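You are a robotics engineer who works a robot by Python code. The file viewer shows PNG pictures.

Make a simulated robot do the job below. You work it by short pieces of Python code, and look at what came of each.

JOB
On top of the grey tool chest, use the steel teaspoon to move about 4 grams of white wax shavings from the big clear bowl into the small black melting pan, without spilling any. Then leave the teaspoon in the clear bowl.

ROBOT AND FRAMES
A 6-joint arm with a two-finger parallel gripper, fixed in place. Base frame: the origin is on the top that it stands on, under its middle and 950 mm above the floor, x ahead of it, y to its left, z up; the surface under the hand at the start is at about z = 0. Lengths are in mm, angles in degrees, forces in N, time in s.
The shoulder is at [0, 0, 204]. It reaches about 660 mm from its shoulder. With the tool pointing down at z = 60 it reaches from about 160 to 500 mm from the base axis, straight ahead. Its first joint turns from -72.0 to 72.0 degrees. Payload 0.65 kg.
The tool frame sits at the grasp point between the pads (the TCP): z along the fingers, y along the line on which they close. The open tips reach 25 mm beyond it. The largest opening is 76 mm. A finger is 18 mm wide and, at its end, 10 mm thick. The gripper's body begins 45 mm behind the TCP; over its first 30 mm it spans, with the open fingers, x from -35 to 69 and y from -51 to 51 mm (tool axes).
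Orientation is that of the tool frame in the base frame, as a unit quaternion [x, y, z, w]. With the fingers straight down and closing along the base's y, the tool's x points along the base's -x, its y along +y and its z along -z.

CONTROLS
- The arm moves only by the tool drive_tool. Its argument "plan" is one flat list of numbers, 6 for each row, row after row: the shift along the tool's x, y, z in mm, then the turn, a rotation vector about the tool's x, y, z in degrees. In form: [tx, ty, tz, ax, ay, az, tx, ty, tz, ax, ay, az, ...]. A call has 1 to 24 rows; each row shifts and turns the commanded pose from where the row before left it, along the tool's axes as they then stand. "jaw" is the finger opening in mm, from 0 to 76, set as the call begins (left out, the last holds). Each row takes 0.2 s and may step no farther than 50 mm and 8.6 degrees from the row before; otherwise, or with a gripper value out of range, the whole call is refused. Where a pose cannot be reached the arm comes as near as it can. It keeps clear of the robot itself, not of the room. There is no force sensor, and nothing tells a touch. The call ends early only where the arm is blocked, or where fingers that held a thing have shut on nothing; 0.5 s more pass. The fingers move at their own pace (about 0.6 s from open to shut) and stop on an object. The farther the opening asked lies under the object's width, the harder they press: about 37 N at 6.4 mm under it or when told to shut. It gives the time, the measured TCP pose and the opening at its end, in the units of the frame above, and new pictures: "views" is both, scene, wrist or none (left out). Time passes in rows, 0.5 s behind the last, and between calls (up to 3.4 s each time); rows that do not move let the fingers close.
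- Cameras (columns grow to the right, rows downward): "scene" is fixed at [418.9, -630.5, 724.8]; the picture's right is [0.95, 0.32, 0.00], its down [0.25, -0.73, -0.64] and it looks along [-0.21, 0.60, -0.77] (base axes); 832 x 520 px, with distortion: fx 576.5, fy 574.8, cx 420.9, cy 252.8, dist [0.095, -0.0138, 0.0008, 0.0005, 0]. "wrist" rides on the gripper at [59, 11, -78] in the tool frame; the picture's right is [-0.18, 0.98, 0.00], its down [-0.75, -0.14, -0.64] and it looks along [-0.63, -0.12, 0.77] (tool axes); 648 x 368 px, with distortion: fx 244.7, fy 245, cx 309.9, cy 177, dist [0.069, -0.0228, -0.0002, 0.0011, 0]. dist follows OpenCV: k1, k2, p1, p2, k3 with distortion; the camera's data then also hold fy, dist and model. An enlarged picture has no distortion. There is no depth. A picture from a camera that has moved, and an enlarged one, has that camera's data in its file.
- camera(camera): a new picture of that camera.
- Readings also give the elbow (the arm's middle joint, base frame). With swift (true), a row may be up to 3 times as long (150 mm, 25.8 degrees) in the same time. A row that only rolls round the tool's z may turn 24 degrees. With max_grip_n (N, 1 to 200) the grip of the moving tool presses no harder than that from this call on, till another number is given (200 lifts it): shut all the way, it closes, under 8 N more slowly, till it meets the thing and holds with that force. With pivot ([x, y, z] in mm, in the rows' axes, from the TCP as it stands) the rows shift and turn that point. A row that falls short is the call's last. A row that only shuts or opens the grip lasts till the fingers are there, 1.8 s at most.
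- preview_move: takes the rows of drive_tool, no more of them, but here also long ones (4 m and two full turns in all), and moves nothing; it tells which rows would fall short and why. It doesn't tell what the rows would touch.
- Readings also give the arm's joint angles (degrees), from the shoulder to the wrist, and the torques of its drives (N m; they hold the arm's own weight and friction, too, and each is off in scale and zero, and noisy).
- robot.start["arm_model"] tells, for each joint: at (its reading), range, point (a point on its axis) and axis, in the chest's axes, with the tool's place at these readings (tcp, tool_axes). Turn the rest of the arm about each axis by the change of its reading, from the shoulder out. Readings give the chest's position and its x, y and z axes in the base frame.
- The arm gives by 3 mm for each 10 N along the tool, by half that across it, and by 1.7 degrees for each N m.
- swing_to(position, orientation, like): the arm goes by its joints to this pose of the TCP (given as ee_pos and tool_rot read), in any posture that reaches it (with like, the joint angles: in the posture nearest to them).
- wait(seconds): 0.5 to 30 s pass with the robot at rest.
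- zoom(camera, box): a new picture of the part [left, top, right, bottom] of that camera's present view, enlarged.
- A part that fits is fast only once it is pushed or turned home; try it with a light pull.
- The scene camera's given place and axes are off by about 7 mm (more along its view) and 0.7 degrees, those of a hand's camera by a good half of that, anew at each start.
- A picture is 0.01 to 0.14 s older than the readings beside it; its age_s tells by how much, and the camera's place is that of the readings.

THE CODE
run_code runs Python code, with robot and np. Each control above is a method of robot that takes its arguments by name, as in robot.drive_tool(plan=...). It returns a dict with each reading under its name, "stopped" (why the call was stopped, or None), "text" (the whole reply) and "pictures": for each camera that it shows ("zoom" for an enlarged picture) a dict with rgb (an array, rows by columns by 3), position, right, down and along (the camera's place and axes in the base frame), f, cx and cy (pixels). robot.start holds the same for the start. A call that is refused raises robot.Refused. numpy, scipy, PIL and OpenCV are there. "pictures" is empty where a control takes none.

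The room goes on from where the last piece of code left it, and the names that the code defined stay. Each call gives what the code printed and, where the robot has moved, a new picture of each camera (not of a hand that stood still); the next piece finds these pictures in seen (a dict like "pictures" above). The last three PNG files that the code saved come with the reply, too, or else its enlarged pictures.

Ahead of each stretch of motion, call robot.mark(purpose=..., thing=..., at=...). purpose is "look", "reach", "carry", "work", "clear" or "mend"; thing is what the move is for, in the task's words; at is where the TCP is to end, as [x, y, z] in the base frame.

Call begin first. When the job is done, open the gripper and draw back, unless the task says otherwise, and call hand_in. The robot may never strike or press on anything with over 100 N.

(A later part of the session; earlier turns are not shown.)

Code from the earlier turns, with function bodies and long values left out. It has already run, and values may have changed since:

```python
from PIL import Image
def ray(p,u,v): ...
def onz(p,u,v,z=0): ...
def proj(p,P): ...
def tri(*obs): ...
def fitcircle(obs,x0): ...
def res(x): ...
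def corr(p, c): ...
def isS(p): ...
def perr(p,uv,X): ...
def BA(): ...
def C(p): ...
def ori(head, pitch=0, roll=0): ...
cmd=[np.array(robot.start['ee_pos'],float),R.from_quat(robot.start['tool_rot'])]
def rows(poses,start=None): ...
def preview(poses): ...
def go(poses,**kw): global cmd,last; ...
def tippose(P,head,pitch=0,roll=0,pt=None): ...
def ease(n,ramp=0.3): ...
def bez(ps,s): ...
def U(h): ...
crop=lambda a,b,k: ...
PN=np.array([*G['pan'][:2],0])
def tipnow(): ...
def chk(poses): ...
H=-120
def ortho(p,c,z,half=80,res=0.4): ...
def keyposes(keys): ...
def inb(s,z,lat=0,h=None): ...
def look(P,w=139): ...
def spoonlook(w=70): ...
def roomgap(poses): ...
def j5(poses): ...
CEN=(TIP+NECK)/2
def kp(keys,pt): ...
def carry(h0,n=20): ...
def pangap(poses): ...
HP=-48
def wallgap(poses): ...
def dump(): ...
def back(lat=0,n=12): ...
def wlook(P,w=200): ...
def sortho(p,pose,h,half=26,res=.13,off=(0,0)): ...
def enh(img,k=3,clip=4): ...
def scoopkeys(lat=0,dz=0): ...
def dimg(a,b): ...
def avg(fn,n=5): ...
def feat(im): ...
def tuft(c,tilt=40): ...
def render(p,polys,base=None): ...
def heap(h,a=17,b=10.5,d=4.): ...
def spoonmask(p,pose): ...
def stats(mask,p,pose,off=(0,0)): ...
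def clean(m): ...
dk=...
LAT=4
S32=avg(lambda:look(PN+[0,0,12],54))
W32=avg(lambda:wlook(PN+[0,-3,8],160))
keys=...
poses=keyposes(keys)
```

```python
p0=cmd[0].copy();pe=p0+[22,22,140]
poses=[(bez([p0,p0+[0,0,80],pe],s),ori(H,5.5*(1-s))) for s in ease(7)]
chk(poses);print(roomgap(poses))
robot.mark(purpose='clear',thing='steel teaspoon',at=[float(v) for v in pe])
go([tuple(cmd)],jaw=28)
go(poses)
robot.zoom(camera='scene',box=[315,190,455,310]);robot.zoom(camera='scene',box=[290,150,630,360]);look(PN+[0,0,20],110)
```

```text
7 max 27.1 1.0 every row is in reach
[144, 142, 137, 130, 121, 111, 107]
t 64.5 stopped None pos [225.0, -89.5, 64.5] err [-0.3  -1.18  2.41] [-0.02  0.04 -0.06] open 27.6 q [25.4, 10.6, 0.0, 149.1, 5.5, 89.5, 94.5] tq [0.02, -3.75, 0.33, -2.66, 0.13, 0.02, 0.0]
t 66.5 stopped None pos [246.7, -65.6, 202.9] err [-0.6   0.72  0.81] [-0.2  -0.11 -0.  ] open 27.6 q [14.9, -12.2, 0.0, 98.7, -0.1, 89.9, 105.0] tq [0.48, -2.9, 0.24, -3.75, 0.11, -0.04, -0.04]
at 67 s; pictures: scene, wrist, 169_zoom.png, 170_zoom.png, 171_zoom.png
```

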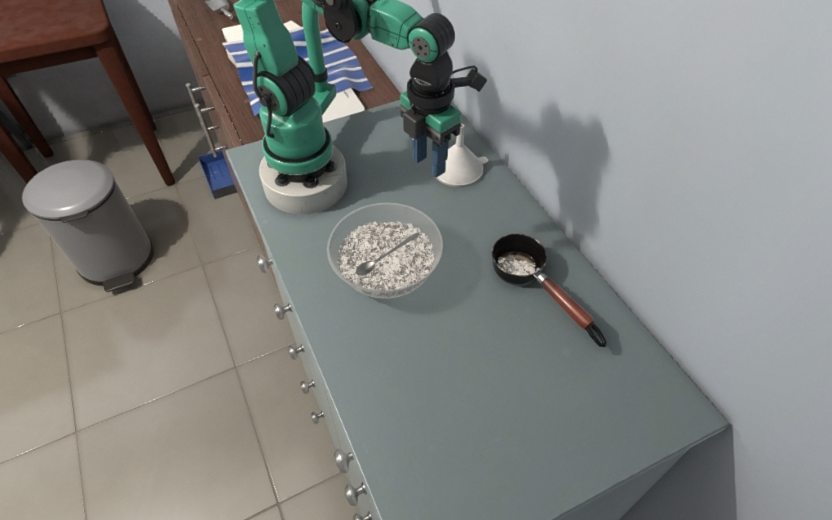

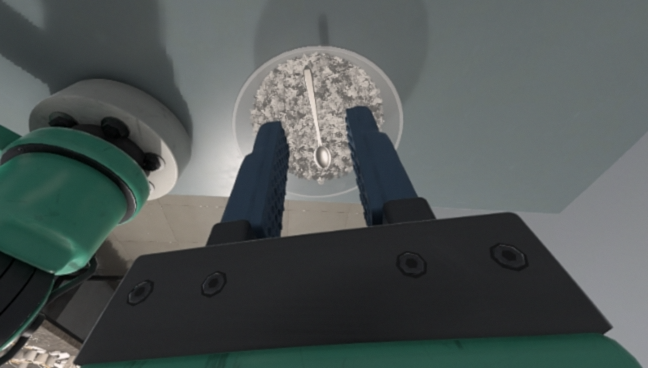

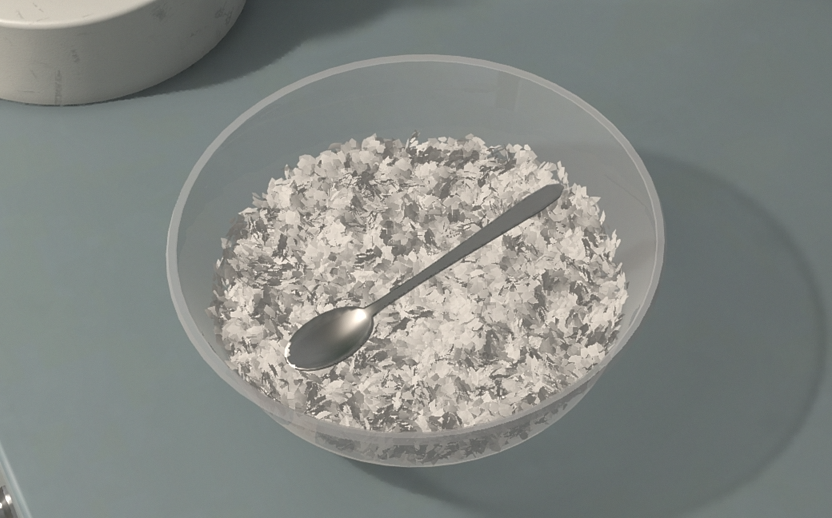

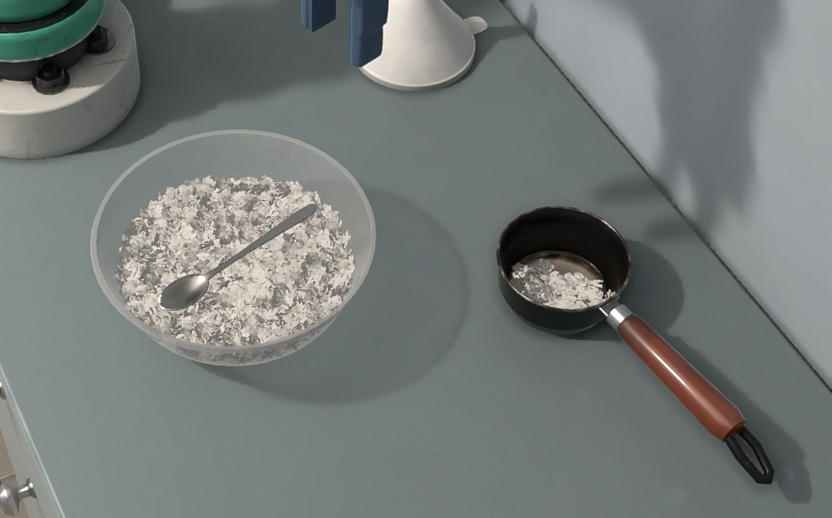

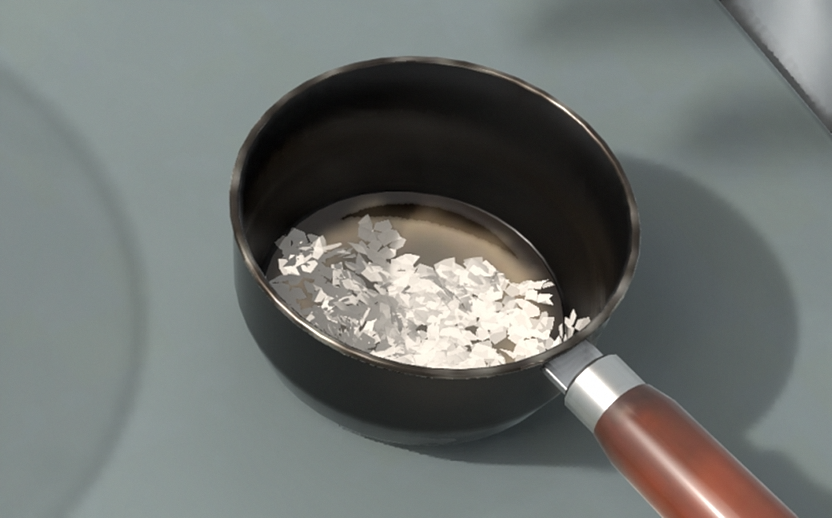

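Request:
hand_in()

```text
Handed in.
```

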